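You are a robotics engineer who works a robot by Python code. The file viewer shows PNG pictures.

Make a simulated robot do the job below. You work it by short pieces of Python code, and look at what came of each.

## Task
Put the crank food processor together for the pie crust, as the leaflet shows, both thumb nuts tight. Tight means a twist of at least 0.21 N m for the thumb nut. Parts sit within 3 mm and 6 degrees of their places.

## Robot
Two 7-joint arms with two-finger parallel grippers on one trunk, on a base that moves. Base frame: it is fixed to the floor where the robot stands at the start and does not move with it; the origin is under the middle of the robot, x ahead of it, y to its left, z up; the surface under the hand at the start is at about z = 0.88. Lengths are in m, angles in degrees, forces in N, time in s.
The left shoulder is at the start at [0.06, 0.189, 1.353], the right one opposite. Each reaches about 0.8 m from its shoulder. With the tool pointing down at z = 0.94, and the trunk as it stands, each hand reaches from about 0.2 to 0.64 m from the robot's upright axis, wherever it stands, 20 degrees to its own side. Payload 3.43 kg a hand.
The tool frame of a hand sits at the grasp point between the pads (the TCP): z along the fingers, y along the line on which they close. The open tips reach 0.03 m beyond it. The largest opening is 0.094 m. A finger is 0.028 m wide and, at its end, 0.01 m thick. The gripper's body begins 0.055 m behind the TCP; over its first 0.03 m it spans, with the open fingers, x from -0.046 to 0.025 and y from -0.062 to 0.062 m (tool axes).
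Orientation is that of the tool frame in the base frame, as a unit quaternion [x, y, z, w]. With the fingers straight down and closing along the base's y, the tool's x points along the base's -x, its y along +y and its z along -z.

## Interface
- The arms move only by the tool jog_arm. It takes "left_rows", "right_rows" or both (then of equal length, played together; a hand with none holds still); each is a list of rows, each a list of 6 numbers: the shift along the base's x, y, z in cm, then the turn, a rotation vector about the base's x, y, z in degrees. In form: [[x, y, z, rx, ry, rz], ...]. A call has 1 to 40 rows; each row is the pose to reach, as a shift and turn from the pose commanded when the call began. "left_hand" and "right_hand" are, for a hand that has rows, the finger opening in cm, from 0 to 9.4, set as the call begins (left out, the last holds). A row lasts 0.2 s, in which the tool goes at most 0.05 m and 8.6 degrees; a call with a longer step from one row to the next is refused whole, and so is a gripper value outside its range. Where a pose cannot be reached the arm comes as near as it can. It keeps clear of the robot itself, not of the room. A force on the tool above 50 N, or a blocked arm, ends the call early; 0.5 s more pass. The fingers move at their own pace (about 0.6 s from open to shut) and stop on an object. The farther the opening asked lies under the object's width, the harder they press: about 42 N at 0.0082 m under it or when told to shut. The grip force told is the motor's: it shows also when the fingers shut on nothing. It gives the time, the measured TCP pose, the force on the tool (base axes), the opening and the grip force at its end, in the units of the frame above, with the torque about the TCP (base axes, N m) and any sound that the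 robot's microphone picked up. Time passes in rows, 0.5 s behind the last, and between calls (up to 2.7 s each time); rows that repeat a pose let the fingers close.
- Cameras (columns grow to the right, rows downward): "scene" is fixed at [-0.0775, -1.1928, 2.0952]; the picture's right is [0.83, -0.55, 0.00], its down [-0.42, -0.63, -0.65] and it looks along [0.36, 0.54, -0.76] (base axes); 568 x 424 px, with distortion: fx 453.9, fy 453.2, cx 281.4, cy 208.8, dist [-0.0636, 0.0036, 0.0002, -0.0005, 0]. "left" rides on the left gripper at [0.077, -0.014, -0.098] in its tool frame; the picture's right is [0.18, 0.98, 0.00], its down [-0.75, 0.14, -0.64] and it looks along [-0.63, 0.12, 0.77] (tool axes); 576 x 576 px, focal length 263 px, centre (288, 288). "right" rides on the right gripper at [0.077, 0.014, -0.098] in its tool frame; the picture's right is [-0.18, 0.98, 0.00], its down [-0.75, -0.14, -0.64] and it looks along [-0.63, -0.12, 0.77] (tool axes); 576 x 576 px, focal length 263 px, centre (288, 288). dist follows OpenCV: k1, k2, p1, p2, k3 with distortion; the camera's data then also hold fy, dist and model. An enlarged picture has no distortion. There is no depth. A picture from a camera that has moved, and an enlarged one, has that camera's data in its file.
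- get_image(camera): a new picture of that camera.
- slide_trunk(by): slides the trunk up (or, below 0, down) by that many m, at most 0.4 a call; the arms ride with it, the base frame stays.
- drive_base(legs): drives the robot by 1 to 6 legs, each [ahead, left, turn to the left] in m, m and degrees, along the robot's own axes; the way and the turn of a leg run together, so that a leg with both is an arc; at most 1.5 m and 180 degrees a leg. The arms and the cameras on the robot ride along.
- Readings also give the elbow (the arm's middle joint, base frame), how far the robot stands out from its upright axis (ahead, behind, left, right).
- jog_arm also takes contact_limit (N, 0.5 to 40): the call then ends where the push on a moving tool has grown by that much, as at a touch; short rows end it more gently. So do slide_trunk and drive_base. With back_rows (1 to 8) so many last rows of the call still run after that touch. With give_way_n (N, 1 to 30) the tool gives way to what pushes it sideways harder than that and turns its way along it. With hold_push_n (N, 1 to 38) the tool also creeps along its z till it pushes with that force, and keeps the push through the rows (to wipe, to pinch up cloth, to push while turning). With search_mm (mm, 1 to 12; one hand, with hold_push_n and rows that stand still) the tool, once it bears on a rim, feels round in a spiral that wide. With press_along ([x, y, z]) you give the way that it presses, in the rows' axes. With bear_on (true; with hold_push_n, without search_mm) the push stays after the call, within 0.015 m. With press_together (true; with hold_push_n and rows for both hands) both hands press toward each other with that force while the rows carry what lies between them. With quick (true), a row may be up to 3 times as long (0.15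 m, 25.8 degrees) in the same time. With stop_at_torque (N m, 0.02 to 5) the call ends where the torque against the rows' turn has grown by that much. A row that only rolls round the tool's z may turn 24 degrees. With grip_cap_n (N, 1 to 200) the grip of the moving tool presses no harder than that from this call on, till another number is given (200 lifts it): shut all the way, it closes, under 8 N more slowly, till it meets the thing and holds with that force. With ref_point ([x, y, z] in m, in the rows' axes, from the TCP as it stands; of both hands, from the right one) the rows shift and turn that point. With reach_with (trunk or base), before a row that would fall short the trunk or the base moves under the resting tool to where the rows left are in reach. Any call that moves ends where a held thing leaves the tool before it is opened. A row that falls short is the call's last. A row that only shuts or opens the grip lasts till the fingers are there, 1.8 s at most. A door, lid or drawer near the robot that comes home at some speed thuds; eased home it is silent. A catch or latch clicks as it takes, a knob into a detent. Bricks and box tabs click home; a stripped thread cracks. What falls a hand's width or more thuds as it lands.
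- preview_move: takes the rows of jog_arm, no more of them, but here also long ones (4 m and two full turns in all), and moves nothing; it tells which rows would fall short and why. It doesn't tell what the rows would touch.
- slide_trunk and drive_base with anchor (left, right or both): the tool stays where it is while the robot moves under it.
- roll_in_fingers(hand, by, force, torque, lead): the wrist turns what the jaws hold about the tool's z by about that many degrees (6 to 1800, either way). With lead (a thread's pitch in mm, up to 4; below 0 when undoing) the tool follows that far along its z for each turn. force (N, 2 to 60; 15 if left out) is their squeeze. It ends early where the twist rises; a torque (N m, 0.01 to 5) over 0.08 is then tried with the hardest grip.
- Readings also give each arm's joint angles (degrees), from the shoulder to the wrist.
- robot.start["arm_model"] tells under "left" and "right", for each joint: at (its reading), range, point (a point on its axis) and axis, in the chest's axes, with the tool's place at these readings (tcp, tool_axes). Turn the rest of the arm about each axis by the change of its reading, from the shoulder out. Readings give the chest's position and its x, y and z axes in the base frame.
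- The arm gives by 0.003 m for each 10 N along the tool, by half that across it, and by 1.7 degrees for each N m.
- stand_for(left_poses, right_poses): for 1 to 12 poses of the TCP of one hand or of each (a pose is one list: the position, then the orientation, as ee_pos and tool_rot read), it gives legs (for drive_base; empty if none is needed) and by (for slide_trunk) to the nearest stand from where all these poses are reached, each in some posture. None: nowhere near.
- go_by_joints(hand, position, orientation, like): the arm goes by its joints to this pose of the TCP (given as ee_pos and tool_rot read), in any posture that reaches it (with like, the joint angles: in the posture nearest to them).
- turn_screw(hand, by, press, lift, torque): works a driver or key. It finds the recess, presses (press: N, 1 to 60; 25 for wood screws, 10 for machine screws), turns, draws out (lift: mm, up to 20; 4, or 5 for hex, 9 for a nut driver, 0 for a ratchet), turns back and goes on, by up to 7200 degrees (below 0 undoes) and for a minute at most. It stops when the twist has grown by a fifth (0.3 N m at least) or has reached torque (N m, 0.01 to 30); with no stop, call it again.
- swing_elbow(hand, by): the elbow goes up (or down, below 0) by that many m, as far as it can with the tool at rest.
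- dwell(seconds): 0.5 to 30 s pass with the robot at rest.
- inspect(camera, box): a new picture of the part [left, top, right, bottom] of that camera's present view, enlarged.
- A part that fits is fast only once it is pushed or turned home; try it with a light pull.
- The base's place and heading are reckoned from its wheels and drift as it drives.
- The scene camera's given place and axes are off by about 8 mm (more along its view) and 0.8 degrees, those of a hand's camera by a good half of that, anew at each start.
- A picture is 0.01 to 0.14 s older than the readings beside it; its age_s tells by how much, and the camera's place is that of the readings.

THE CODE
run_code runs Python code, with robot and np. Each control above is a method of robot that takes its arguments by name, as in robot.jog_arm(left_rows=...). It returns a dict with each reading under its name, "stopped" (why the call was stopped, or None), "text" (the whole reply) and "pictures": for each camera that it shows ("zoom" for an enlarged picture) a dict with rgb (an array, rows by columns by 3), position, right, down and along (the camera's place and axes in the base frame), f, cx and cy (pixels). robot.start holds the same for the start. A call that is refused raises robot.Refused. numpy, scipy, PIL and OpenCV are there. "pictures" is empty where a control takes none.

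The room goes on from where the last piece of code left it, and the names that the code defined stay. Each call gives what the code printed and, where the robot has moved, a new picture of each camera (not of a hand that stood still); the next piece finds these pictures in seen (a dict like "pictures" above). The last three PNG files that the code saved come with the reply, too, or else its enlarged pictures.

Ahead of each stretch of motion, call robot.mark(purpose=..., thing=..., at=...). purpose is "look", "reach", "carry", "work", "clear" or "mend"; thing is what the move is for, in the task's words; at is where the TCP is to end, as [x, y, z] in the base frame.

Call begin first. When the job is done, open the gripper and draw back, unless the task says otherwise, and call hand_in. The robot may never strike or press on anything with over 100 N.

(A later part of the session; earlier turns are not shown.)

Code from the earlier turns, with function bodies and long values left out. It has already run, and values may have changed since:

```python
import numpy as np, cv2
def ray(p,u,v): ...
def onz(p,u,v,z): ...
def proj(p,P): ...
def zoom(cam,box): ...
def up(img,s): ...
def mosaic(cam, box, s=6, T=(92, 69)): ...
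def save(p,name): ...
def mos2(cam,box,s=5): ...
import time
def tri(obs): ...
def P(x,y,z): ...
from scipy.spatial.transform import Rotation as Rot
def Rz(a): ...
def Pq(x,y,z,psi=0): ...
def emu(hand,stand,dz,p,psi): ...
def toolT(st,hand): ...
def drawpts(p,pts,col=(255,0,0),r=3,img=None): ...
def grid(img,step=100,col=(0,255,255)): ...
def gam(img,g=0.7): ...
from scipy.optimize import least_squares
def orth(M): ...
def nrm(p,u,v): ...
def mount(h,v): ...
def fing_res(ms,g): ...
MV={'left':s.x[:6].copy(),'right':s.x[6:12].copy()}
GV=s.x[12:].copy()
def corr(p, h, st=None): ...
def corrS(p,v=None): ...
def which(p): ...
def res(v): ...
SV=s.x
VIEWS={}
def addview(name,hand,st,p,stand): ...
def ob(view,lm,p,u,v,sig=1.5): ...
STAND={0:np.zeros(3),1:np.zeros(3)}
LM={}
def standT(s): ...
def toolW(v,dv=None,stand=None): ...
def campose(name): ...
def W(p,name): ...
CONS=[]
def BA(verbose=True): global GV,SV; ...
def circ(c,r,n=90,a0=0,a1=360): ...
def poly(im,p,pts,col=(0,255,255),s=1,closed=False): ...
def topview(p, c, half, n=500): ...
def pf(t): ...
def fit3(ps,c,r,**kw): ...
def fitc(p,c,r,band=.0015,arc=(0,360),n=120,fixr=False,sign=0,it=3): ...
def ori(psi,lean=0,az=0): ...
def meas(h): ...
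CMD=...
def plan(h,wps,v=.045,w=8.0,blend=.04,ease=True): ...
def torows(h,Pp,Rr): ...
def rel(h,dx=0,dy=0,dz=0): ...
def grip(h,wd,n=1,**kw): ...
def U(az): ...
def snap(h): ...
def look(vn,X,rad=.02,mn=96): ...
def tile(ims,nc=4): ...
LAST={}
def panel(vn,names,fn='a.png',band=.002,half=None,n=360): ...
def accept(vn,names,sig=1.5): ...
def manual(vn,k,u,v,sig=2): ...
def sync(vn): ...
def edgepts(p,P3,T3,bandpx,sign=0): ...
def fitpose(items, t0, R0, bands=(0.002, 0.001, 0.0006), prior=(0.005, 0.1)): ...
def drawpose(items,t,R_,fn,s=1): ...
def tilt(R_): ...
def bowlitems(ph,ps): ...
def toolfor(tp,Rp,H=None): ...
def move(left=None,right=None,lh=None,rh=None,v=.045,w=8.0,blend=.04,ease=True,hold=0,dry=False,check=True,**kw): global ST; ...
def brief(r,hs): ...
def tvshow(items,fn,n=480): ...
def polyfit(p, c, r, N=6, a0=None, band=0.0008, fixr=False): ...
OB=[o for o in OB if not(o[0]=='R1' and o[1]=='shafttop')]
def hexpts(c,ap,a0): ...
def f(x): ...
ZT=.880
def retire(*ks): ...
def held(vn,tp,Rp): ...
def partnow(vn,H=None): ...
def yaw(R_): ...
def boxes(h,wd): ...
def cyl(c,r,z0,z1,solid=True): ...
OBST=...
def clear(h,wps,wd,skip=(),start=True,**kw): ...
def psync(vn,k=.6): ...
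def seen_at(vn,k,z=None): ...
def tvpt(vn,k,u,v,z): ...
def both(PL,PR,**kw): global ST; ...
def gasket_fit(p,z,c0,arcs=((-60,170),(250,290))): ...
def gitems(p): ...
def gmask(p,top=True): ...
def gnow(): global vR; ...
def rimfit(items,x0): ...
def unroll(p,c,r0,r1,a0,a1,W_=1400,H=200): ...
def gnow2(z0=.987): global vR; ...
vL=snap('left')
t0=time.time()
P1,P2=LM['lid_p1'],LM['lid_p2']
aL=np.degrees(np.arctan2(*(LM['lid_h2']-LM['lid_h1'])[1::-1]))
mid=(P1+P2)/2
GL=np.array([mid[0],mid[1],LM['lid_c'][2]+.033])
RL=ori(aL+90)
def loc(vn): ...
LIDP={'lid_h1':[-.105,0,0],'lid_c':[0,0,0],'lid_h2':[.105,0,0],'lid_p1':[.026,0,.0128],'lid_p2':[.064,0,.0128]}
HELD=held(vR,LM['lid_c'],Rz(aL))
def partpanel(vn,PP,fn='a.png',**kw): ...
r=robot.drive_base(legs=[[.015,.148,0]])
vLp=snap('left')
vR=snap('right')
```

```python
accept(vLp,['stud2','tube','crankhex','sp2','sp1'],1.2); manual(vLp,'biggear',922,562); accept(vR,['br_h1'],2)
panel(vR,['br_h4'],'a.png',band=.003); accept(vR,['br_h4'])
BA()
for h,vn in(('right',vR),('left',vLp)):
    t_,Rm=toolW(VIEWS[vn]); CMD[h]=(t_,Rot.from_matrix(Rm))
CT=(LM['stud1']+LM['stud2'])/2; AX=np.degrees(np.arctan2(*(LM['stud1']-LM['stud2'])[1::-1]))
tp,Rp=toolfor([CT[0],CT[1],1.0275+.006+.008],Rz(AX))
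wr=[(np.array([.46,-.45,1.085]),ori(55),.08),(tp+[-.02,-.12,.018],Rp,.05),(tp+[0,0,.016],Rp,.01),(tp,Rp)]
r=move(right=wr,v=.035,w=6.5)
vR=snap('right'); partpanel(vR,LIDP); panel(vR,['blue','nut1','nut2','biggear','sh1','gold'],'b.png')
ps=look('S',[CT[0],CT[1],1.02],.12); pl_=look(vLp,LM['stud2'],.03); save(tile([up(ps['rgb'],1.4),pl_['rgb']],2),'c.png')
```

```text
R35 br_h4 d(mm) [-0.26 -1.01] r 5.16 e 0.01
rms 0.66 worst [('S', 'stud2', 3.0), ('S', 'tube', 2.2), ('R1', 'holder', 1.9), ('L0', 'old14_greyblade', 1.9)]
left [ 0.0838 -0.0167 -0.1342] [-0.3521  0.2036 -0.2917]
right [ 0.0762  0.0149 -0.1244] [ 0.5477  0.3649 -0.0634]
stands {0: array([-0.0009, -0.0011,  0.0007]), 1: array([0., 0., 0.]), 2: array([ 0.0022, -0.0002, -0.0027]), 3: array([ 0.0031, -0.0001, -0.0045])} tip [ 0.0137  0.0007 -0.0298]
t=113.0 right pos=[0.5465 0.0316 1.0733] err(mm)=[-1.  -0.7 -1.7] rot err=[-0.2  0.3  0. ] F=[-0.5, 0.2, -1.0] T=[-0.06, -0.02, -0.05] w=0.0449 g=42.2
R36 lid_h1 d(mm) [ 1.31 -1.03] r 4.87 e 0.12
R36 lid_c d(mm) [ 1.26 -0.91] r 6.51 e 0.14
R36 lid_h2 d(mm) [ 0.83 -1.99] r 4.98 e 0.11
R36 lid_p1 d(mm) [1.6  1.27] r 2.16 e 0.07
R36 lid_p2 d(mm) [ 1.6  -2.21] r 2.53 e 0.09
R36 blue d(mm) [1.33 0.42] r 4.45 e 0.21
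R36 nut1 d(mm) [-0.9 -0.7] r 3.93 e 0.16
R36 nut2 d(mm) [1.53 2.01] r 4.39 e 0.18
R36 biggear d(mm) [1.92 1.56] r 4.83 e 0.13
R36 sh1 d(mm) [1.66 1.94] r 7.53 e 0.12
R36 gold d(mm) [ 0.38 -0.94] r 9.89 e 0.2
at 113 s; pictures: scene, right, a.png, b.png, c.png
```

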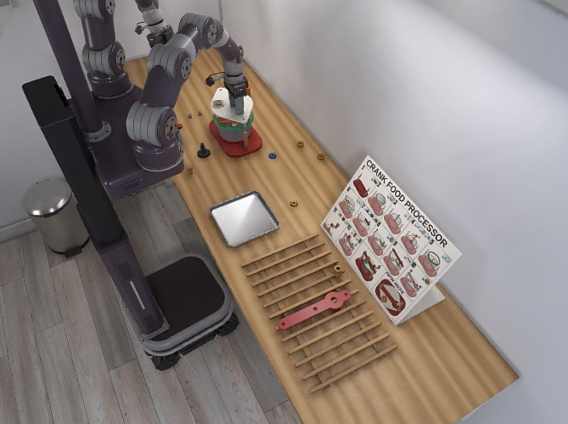

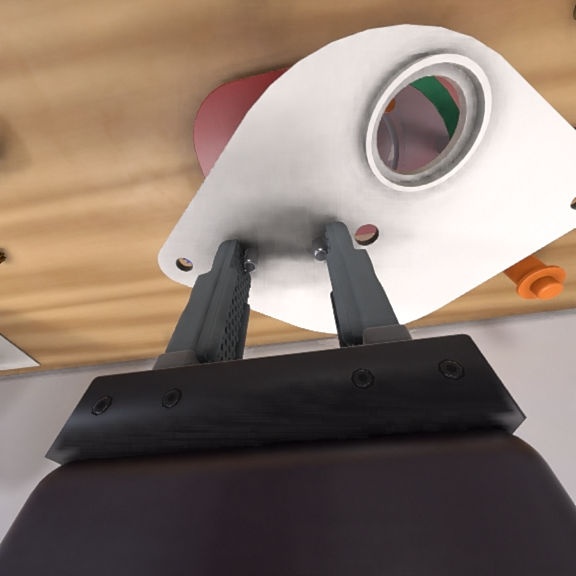

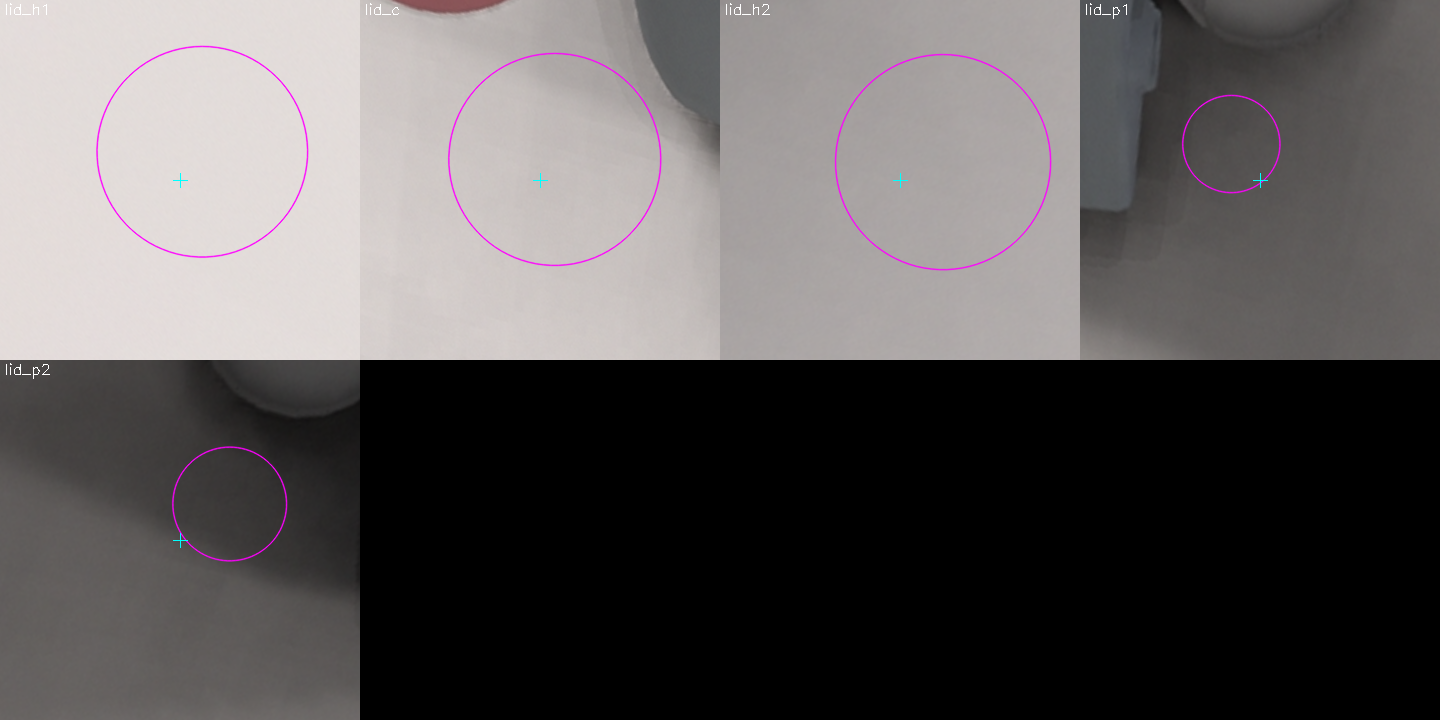

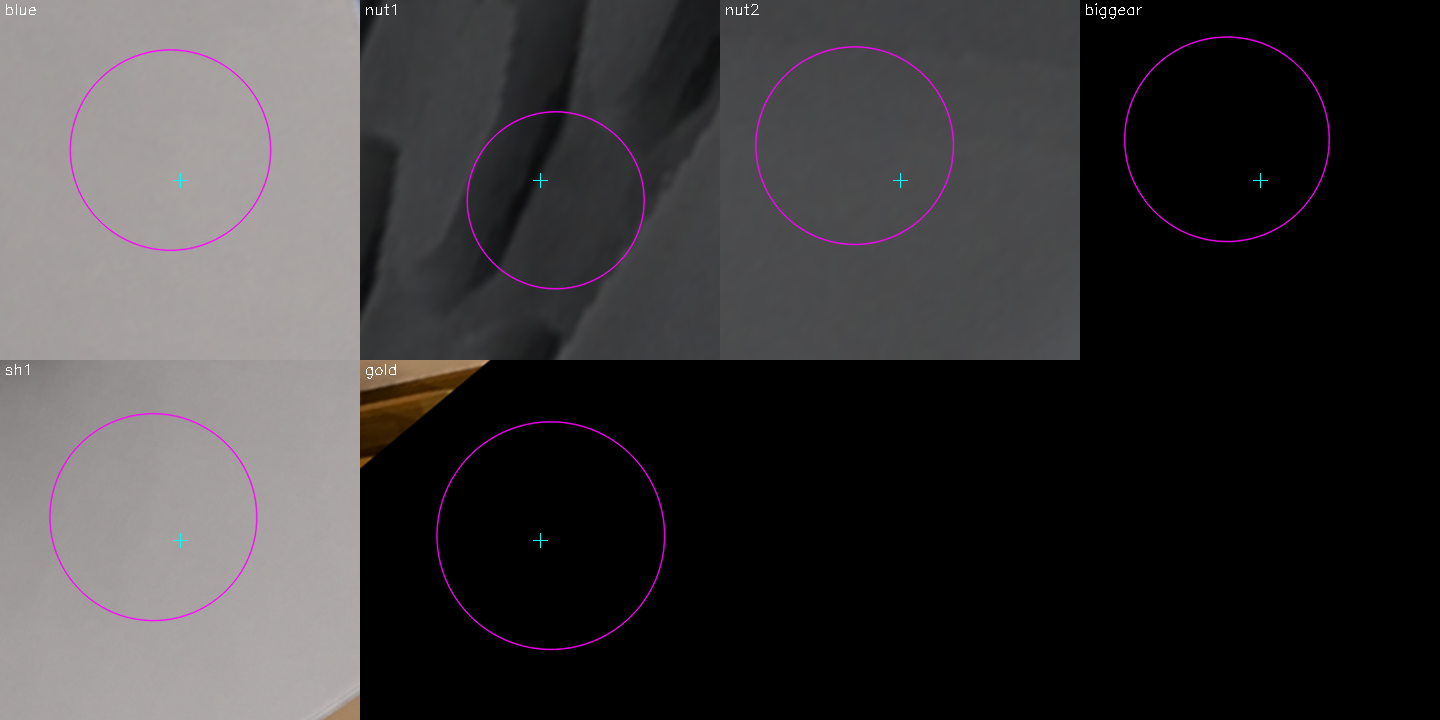

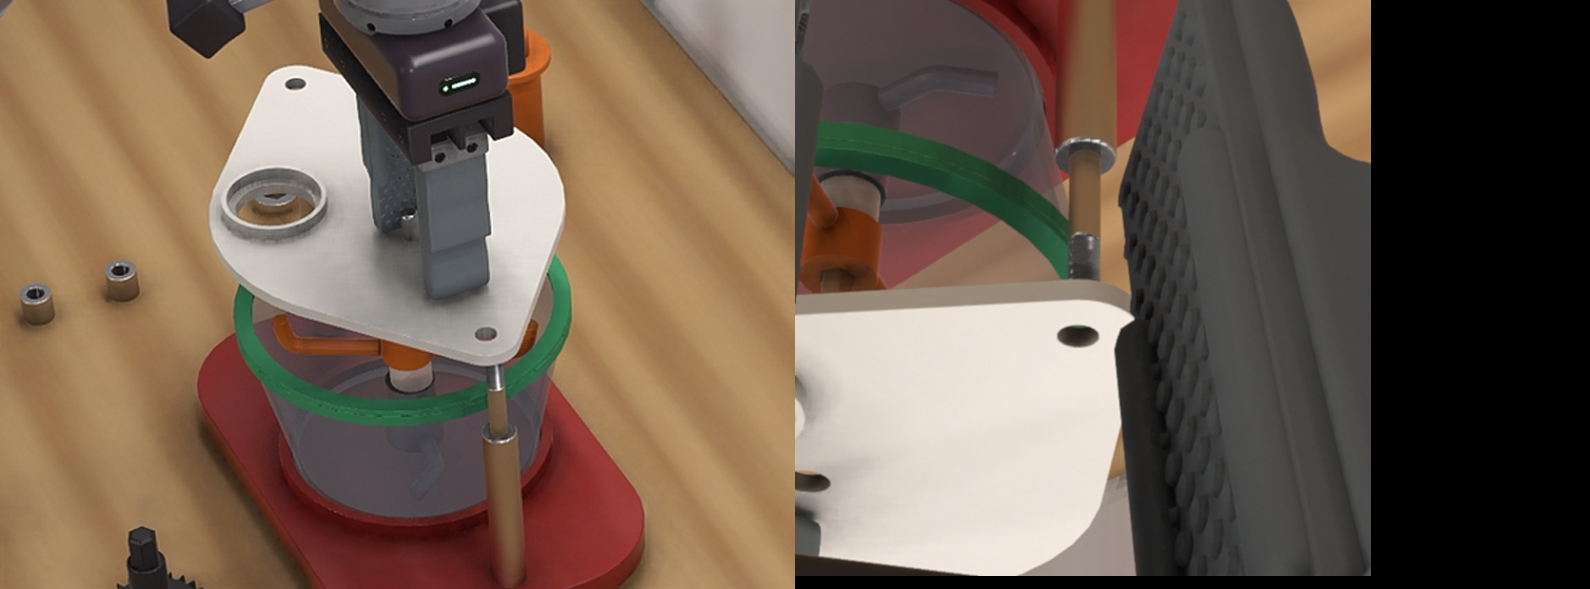

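```python
print([k for k in LM if 'lid' in k], LM['stud1'],SV)
CONS[0]=(lambda m:[(m[a][2]-m['br_h1'][2])/.0003 for a in('br_h2','br_h3','br_h4','old33_lid_c','old33_lid_h2','old33_lid_h1')]+[(m['stud1'][2]-m['stud2'][2])/.0002,(m['sh1'][2]-m['sh2'][2])/.0002,(m['sp1'][2]-m['sp2'][2])/.0003,(m['nut1'][2]-m['nut2'][2])/.0003,(m['blue'][2]-m['gold'][2])/.0005]
   +list((m['stud1']-m['sh1'])[:2]/.0003)+list((m['stud2']-m['sh2'])[:2]/.0003))
dz=LM['stud1'][2]-1.0274
for k in LM:
    if k not in LIDP: LM[k]=LM[k]-[0,0,dz]
MV['left'][2]+=.030; MV['right'][2]+=.030; GV[2]=0; GV[4]+=.030; SV[2]-=dz
BA(); BA(); print(LM['stud1'],LM['stud2'],LM['blue'],SV)
```

```text
['lid_c', 'lid_h2', 'lid_p1', 'lid_p2', 'lid_h1', 'old33_lid_h1', 'old33_lid_c', 'old33_lid_h2', 'old33_lid_p1', 'old33_lid_p2'] [ 0.5407 -0.0278  1.0569] [ 0.0052 -0.0078  0.0311 -0.0041 -0.0005 -0.0072]
rms 0.59 worst [('S', 'stud2', 3.0), ('R1', 'holder', 1.9), ('R1', 'old_shafttop', 1.9), ('L0', 'old14_greyblade', 1.8)]
left [ 0.0838 -0.0166 -0.1043] [-0.2537  0.1983 -0.2629]
right [ 0.0761  0.015  -0.0944] [ 0.5434  0.302  -0.021 ]
stands {0: array([ 0.0009, -0.0005, -0.0009]), 1: array([0., 0., 0.]), 2: array([ 0.0011, -0.0002, -0.0018]), 3: array([ 0.0021,  0.0014, -0.0031])} tip [0.0137 0.0007 0.0001]
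rms 0.59 worst [('S', 'stud2', 3.0), ('R1', 'holder', 1.9), ('R1', 'old_shafttop', 1.9), ('L0', 'old14_greyblade', 1.7)]
left [ 0.0837 -0.0166 -0.1042] [-0.2504  0.2006 -0.2637]
right [ 0.0761  0.015  -0.0943] [ 0.5451  0.302  -0.021 ]
stands {0: array([ 0.0009, -0.0005, -0.001 ]), 1: array([0., 0., 0.]), 2: array([ 0.0011, -0.0002, -0.0018]), 3: array([ 0.0021,  0.0014, -0.0031])} tip [0.0137 0.0007 0.0002]
[ 0.5416 -0.0279  1.0275] [0.5602 0.1812 1.0275] [ 0.6117 -0.1064  0.8889] [ 0.0034 -0.0077  0.0032 -0.0045  0.0009 -0.0056]
at 113 s; pictures: none, as the robot has not moved
```

```python
CT=(LM['stud1']+LM['stud2'])/2; AX=np.degrees(np.arctan2(*(LM['stud1']-LM['stud2'])[1::-1]))
partpanel(vR,LIDP)
vLp=snap('left'); panel(vLp,['tube','crankhex','sp2','sp1','sh2','lid_h1','lid_c'],'b.png',band=.003)
panel('S',['lid_h1','lid_h2','sh1','blue'],'c.png',band=.003,half=.011)
```

```text
R36 lid_h1 d(mm) [ 0.19 -0.27] r 4.8 e 0.0
R36 lid_c d(mm) [ 0.15 -0.04] r 6.48 e 0.03
R36 lid_h2 d(mm) [0.22 0.02] r 4.93 e 0.03
R36 lid_p1 d(mm) [-0.88 -0.38] r 2.53 e 0.06
R36 lid_p2 d(mm) [0.8  0.12] r 2.55 e 0.04
L37 tube d(mm) [-0.1   1.24] r 20.89 e 0.0
L37 crankhex d(mm) [-0.19  1.31] r 12.37 e 0.06
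L37 sp2 d(mm) [-0.2  1.3] r 7.44 e 0.07
L37 sp1 d(mm) [-0.22  1.24] r 7.4 e 0.06
L37 sh2 d(mm) [-0.32  1.47] r 7.7 e 0.12
L37 lid_h1 d(mm) [-0.22 -0.41] r 4.75 e 0.06
L37 lid_c d(mm) [-0.39 -0.18] r 6.31 e 0.14
S lid_h1 d(mm) [0.14 0.07] r 4.75 e 0.02
S lid_h2 d(mm) [-0.31 -0.51] r 4.8 e 0.03
S sh1 d(mm) [-0.12 -0.24] r 7.88 e 0.33
S blue d(mm) [0.14 0.13] r 4.19 e 0.02
at 113 s; pictures: a.png, b.png, c.png
```

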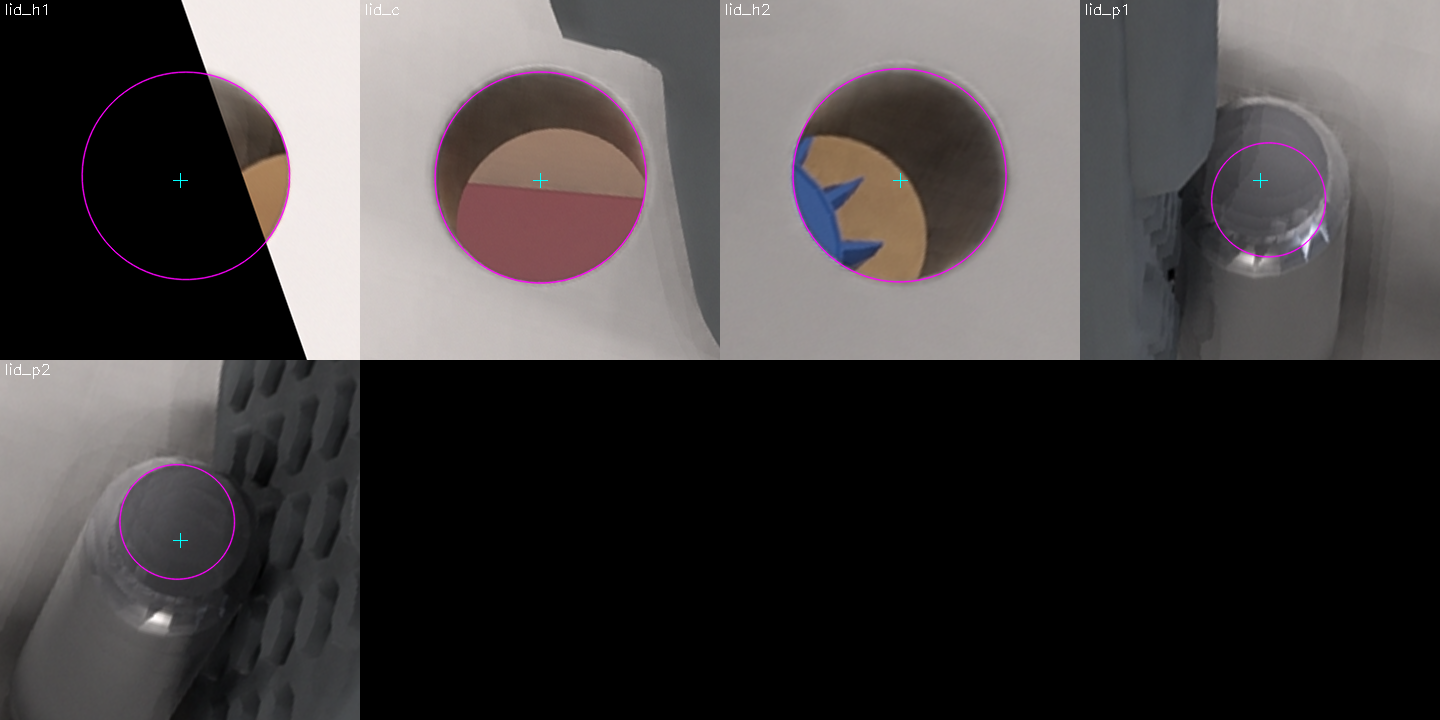

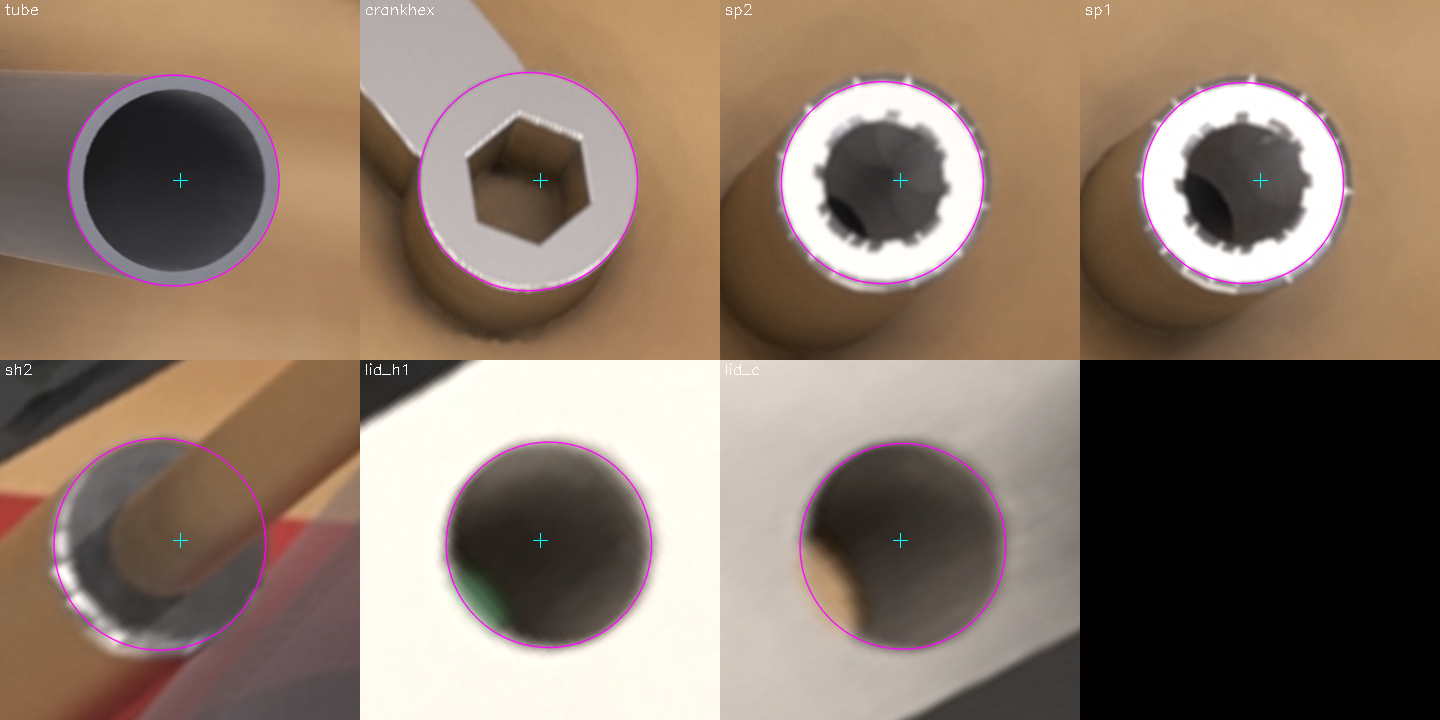

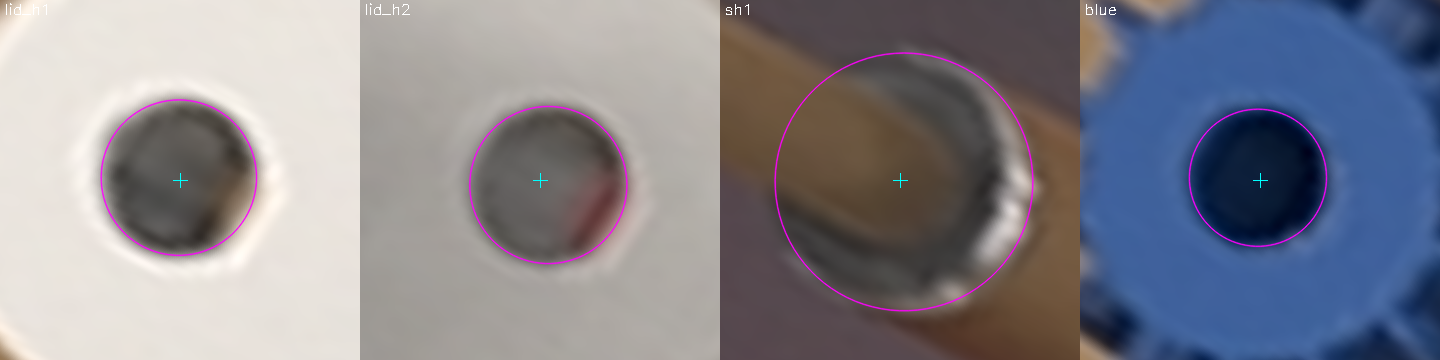

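```python
accept(vLp,['tube','crankhex','sp2','sp1'],1.0); accept(vLp,['sh2'],2); loc(vLp)
def rigid(PP,seenlist,t0,R0,prior=(.0012,.003)):
    D=[]
    for vn,k,sg in seenlist:
        p,c,tv=LAST[(vn,k)]; D.append((W(p,vn),np.array(PP[k]),proj(p,c)[0],sg))
    def f(x):
        R_=Rot.from_rotvec(x[3:])*R0
        return np.concatenate([(proj(p,t0+x[:3]+R_.apply(X))[0]-uv)/p['f']*np.linalg.norm(t0-p['position'])/sg for p,X,uv,sg in D]+[x[:3]/prior[0],x[3:]/prior[1]])
    s=least_squares(f,np.zeros(6),x_scale=.001); print('res',np.round(s.fun,1))
    return t0+s.x[:3],Rot.from_rotvec(s.x[3:])*R0
t0,R0=partnow(vR); t0=t0+[.0002,0,0]
t,R_=rigid(LIDP,[(vLp,'lid_h1',.0002),(vLp,'lid_c',.0003),('S','lid_h1',.0003),('S','lid_h2',.0003)],t0,R0)
print(t0,t,tilt(R_),yaw(R_),AX)
print('h1-stud2',(t+R_.apply(LIDP['lid_h1'])-LM['stud2'])*1000,'h2-stud1',(t+R_.apply(LIDP['lid_h2'])-LM['stud1'])*1000)
```

```text
loc L37 [ 0.12 -0.94  0.08 -0.85 -0.18 -0.34] res [0.1 0.2 0.2 0.2 0.2]
res [ 0.4  0.1 -0.1  0.1 -0.4  0.6  0.1 -0.1 -0.6 -0.8  0.5  0.4 -0.  -0.1]
[0.549  0.079  1.0399] [0.5483 0.078  1.0404] [0.25 0.05] -95.00572155537677 -95.07388619217592
h1-stud2 [-2.7708  1.4746 12.7494] h2-stud1 [-2.5331  1.3266 13.0387]
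at 113 s; pictures: none, as the robot has not moved
```

```python
r=move(right=[(rel('right',.0025,-.0015,-.004),None)],v=.003)
vR=snap('right'); partpanel(vR,LIDP)
vLp=snap('left'); panel(vLp,['tube','crankhex','sp2','sp1','sh2','lid_h1','lid_c'],'b.png',band=.003)
panel('S',['lid_h1','lid_h2'],'c.png',band=.003,half=.011)
accept(vLp,['tube','crankhex','sp2','sp1'],1.0); accept(vLp,['sh2'],2); loc(vLp)
t0,R0=partnow(vR)
t,R_=rigid(LIDP,[(vLp,'lid_h1',.0002),(vLp,'lid_c',.0003),('S','lid_h1',.0003),('S','lid_h2',.0003)],t0,R0)
print(t0,t,tilt(R_),yaw(R_),AX)
print('h1-stud2',(t+R_.apply(LIDP['lid_h1'])-LM['stud2'])*1000,'h2-stud1',(t+R_.apply(LIDP['lid_h2'])-LM['stud1'])*1000)
```

```text
t=114.2 right pos=[0.5489 0.0313 1.0705] err(mm)=[-1.1  0.5 -0.5] rot err=[-0.2  0.3  0.1] F=[0.2, 0.8, -1.7] T=[-0.08, 0.02, -0.02] w=0.0449 g=42.4
R38 lid_h1 d(mm) [ 0.2  -0.25] r 4.81 e 0.0
R38 lid_c d(mm) [ 0.14 -0.05] r 6.47 e 0.02
R38 lid_h2 d(mm) [0.22 0.03] r 4.92 e 0.03
R38 lid_p1 d(mm) [-1.19 -0.52] r 2.31 e 0.06
R38 lid_p2 d(mm) [0.79 0.1 ] r 2.57 e 0.05
L39 tube d(mm) [-0.13  1.31] r 20.88 e 0.01
L39 crankhex d(mm) [-0.27  1.35] r 12.37 e 0.06
L39 sp2 d(mm) [-0.27  1.35] r 7.46 e 0.07
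L39 sp1 d(mm) [-0.3   1.29] r 7.45 e 0.06
L39 sh2 d(mm) [-0.41  1.57] r 7.68 e 0.12
L39 lid_h1 d(mm) [-1.74  0.89] r 4.75 e 0.06
L39 lid_c d(mm) [-1.9   1.44] r 6.28 e 0.14
S lid_h1 d(mm) [-0.99  0.69] r 4.79 e 0.02
S lid_h2 d(mm) [-1.32  0.01] r 4.82 e 0.02
loc L39 [ 0.16 -0.96  0.14 -0.88 -0.23 -0.38] res [0.1 0.3 0.2 0.3 0.2]
res [ 0.5  0.2  0.1  0.5 -0.5  1.  -0.1  0.1 -1.2 -0.1  0.2  0.4 -0.   0.2]
[0.5521 0.0752 1.037 ] [0.5506 0.0751 1.0372] [0.21 0.1 ] -94.96351288014898 -95.07388619217592
h1-stud2 [-0.514  -1.5026  9.4892] h2-stud1 [-0.1221 -1.6637  9.9761]
at 114 s; pictures: scene, right, a.png, b.png, c.png
```

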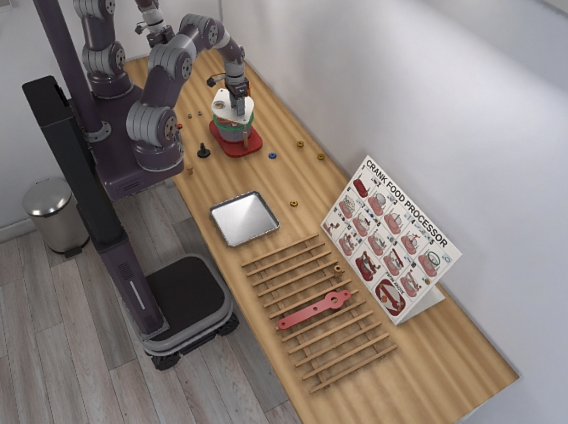

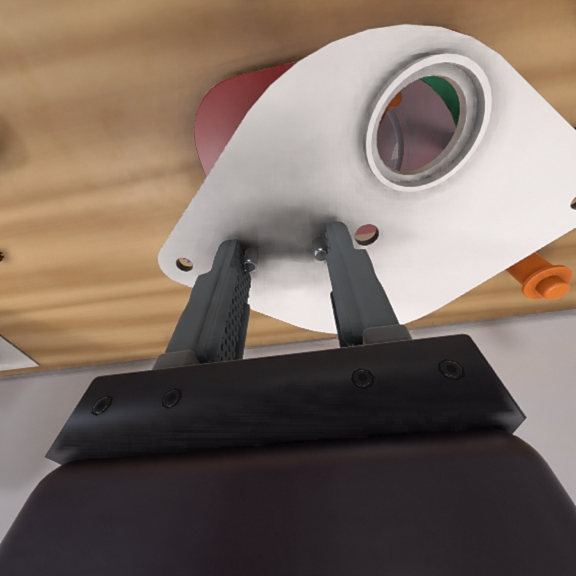

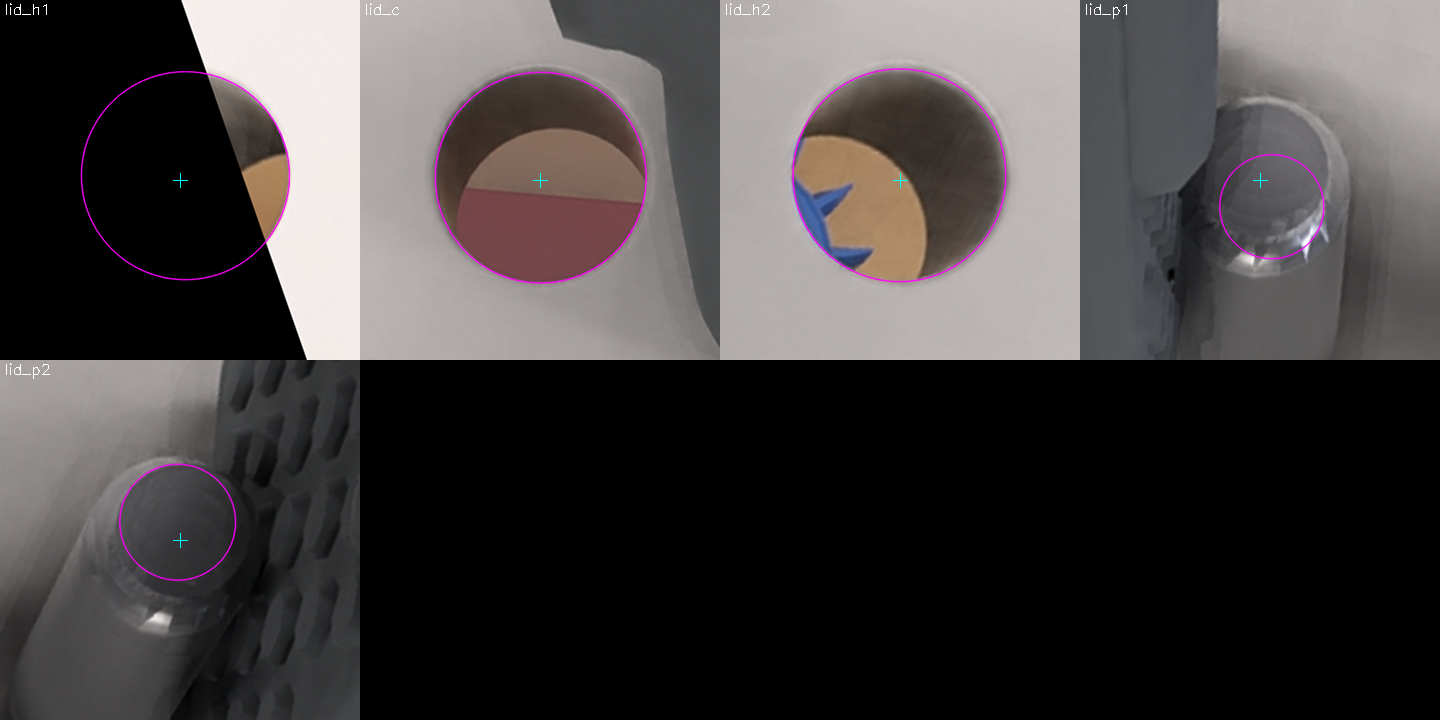

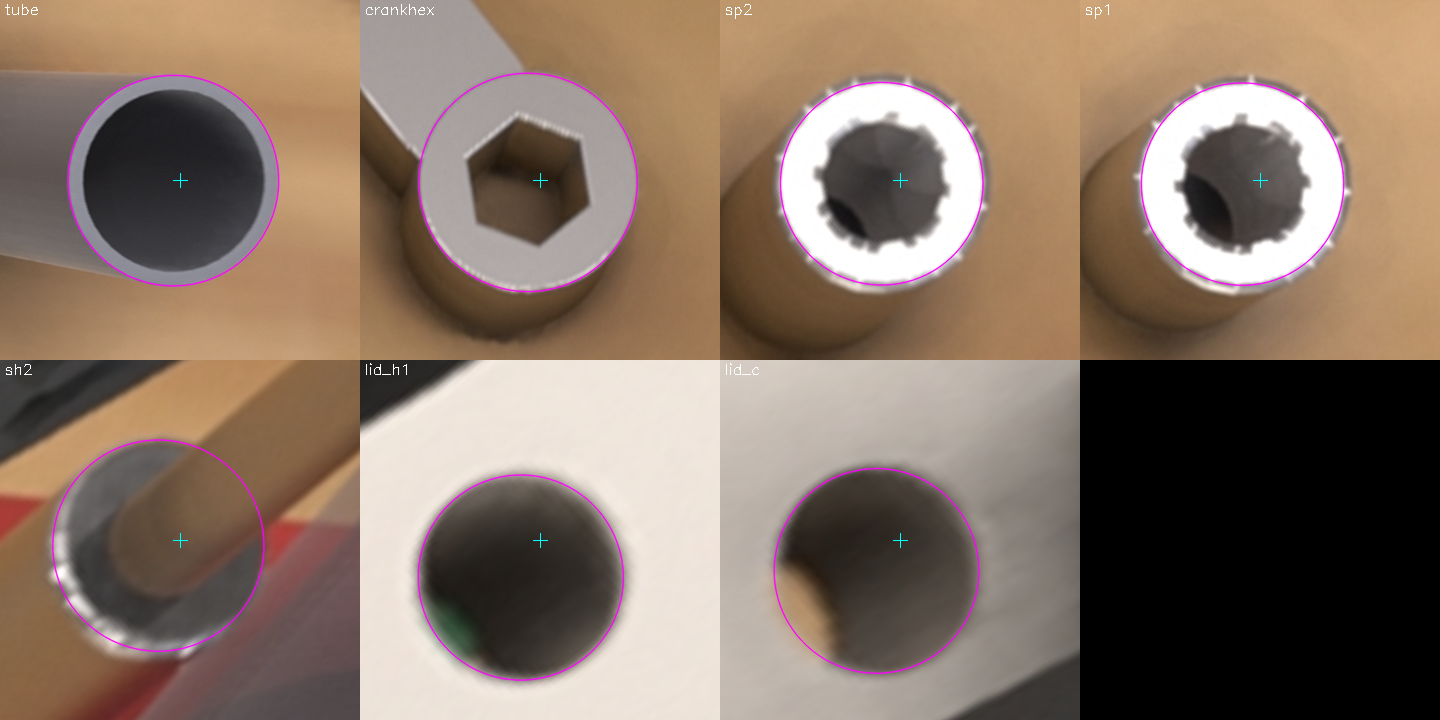

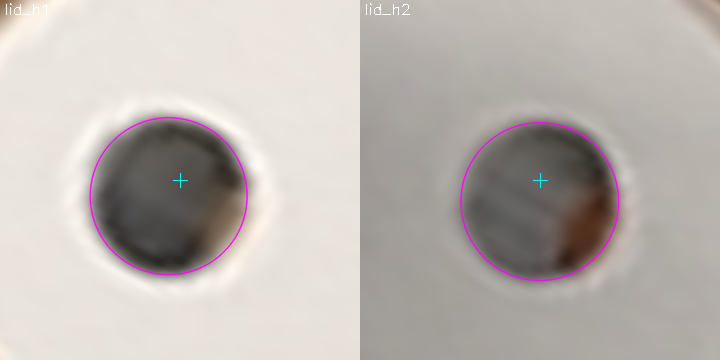

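```python
z0=CMD['right'][0][2]
r=move(right=[(rel('right',.0003,.0009,-.002),None,.0005),(rel('right',.0003,.0009,.9885-t[2]),None)],v=.004,contact_limit=6)
print('lid top now',t[2]-(z0-CMD['right'][0][2]))
vR=snap('right'); print(partnow(vR)[0])
ps=look('S',[CT[0],CT[1],1.0],.12); pl_=look(vLp,LM['stud2'],.03); save(tile([up(ps['rgb'],1.4),pl_['rgb']],2),'c.png')
```

```text
t=117.8 right pos=[0.549  0.0324 1.0243] err(mm)=[-1.3  0.7 -0. ] rot err=[-0.1  0.3 -0. ] F=[-1.9, -1.0, 1.9] T=[-0.29, 0.01, -0.02] w=0.0449 g=41.8
  stopped in row 14 (right hand): the force on the tool changed by as much as was asked; the commanded pose now lies on the row's line, as far along as the tool got
lid top now 0.9906172555638868
[0.5523 0.0779 0.9909]
at 118 s; pictures: scene, right, c.png
```

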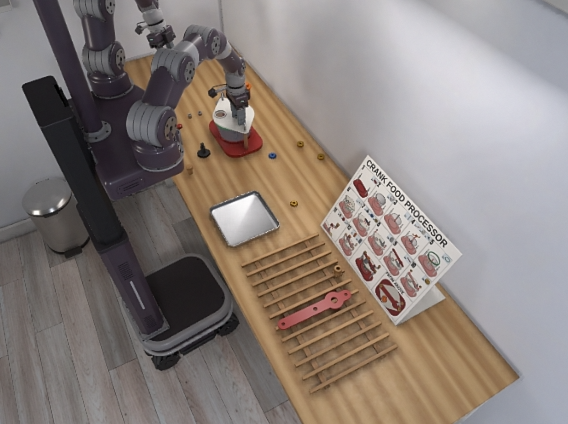

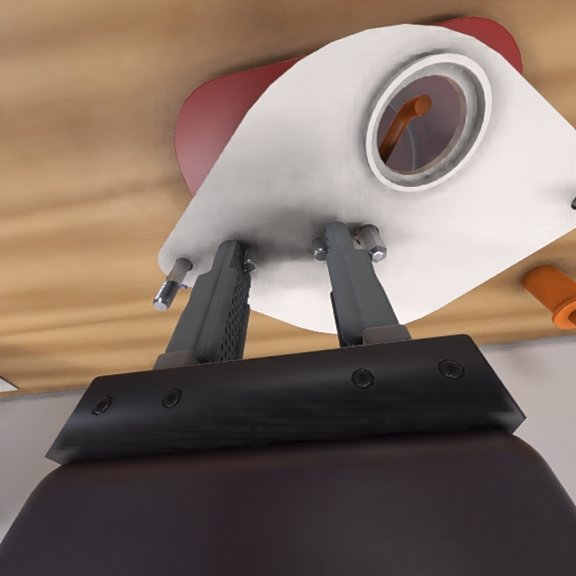

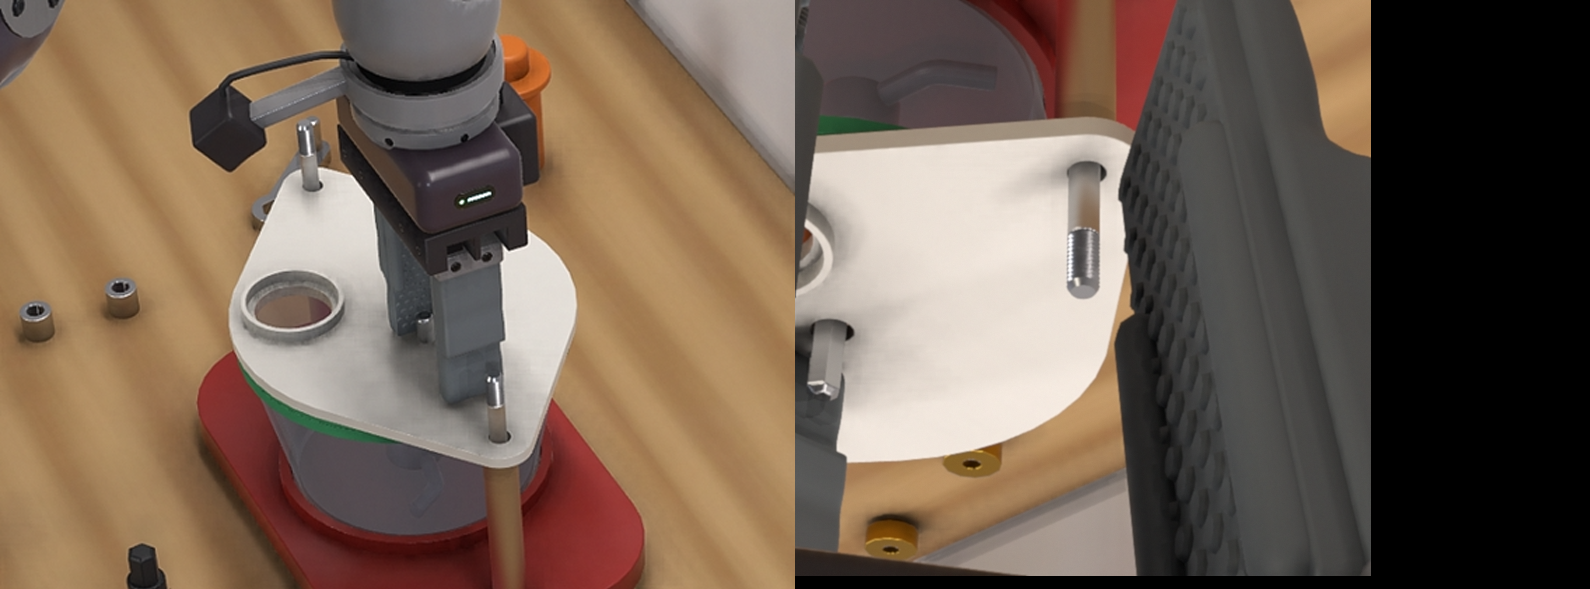

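```python
ZL=.991
def kit(X,Y,z): return np.array([*(CT[:2]+Rz(AX).apply([X,Y,0])[:2]),z])
del OBST['gasket']
OBST.update(pin1=cyl(kit(.026,0,0),.004,ZL,ZL+.013),pin2=cyl(kit(.064,0,0),.004,ZL,ZL+.013),collar=cyl(kit(-.022,-.047,0),.0247,ZL,ZL+.008))
robot.mark(purpose='clear',thing='lid',at=[float(x) for x in rel('right',0,0,.05)])
r=grip('right',5.15)
G=LM['gold']; RG=ori(-50.9); GG=np.array([G[0],G[1],ZT+.032])
wr=[(rel('right',0,0,.055),None,.012),(np.array([.54,-.13,1.075]),ori(-25),.06),(GG+[0,.03,.08],RG,.04),(GG+[0,0,.035],RG)]
clear('right',wr,.0515,skip=('pin1','pin2'))
robot.mark(purpose='reach',thing='gold pinion',at=[float(x) for x in GG])
r=move(right=wr,v=.04)
vR=snap('right'); panel(vR,['gold'],'b.png',half=.018,n=600)
ps=look('S',[CT[0],CT[1],1.0],.12); save(up(ps['rgb'],2),'c.png')
```

```text
t=118.5 right pos=[0.5487 0.0324 1.0247] err(mm)=[-1.6  0.7  0.4] rot err=[-0.2  0.3  0.1] F=[0.9, -0.4, 0.6] T=[0.02, -0.05, -0.01] w=0.0517 g=0.0
clearance {'post1': (9, 'F2', 0.0), 'bowl': (22, 'f2', 0.0), 'shaft': (3, 'f1', 0.0), 'collar': (23, 'f1', 0.0)}
t=121.7 right pos=[ 0.5414 -0.3564  0.9474] err(mm)=[-1.3 -1.3  0.4] rot err=[-0.1  0.2  0.1] F=[0.7, 0.2, 1.0] T=[0.01, -0.01, -0.03] w=0.0517 g=0.0
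R41 gold d(mm) [1.02 0.08] r 9.22 e 0.03
at 122 s; pictures: scene, right, b.png, c.png
```

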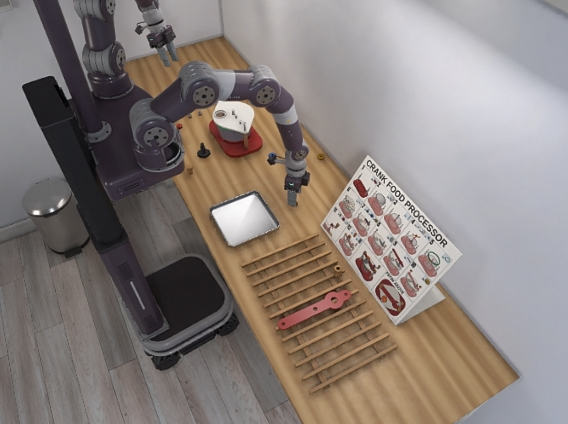

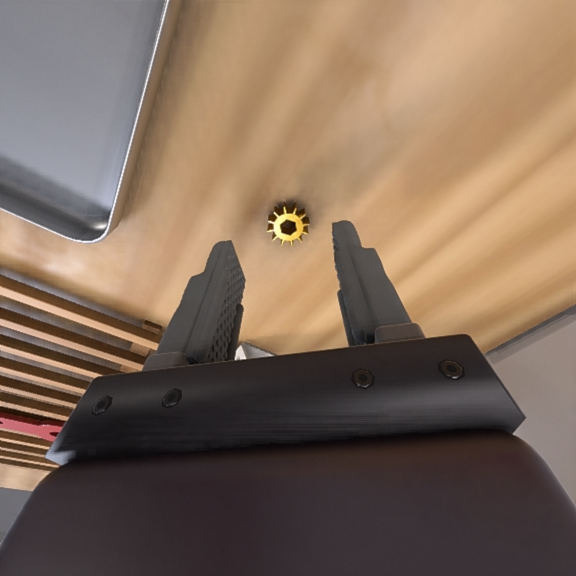

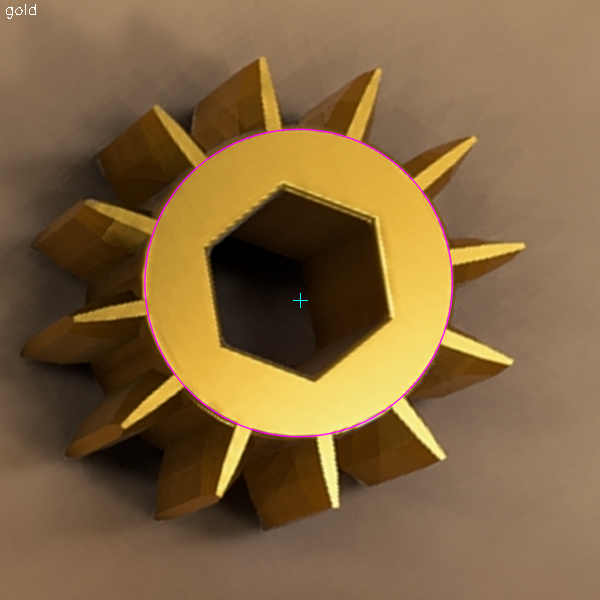

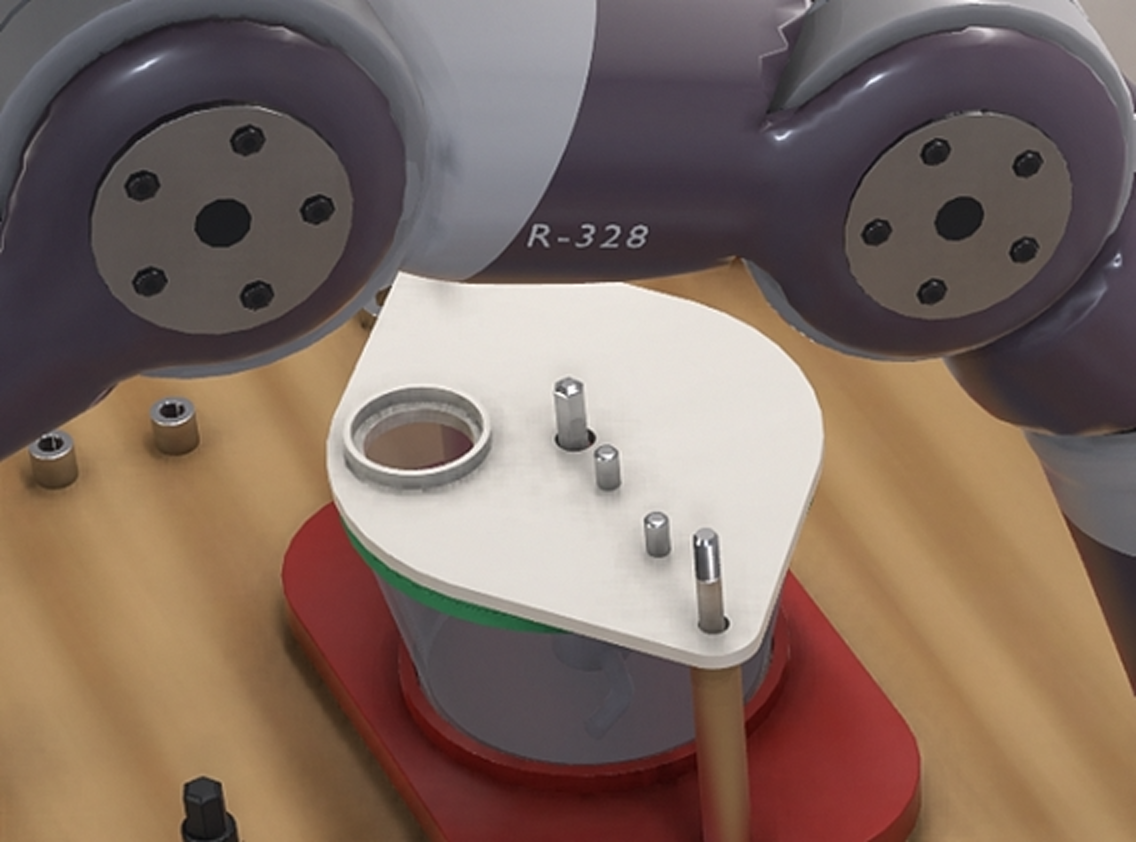

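```python
accept(vR,['gold'],1); loc(vR); psync(vR,.5)
GG=np.array([G[0],G[1],ZT+.0323])
r=move(right=[(GG,RG)],v=.015,rh=3.8); r=grip('right',0)
vR=snap('right'); panel(vR,['gold'],'b.png',half=.018,n=600)
```

```text
loc R41 [-0.93 -0.14 -0.13 -0.03  0.18  0.01] res [0.3]
err right [-0.63 -2.09  0.05] [-0.12  0.14  0.07]
t=122.9 right pos=[ 0.5414 -0.3546  0.9109] err(mm)=[-1.3  0.5 -1.4] rot err=[-0.1  0.2  0.1] F=[-0.3, -0.7, -0.2] T=[0.01, -0.02, -0.05] w=0.038 g=0.1
t=123.4 right pos=[ 0.5409 -0.3546  0.9114] err(mm)=[-1.8  0.5 -0.9] rot err=[-0.2  0.2  0.1] F=[0.2, -0.2, 1.3] T=[0.02, 0.01, -0.02] w=0.0258 g=42.0
R42 gold d(mm) [-0.55 -0.48] r 9.24 e 0.04
at 123 s; pictures: scene, right, b.png
```

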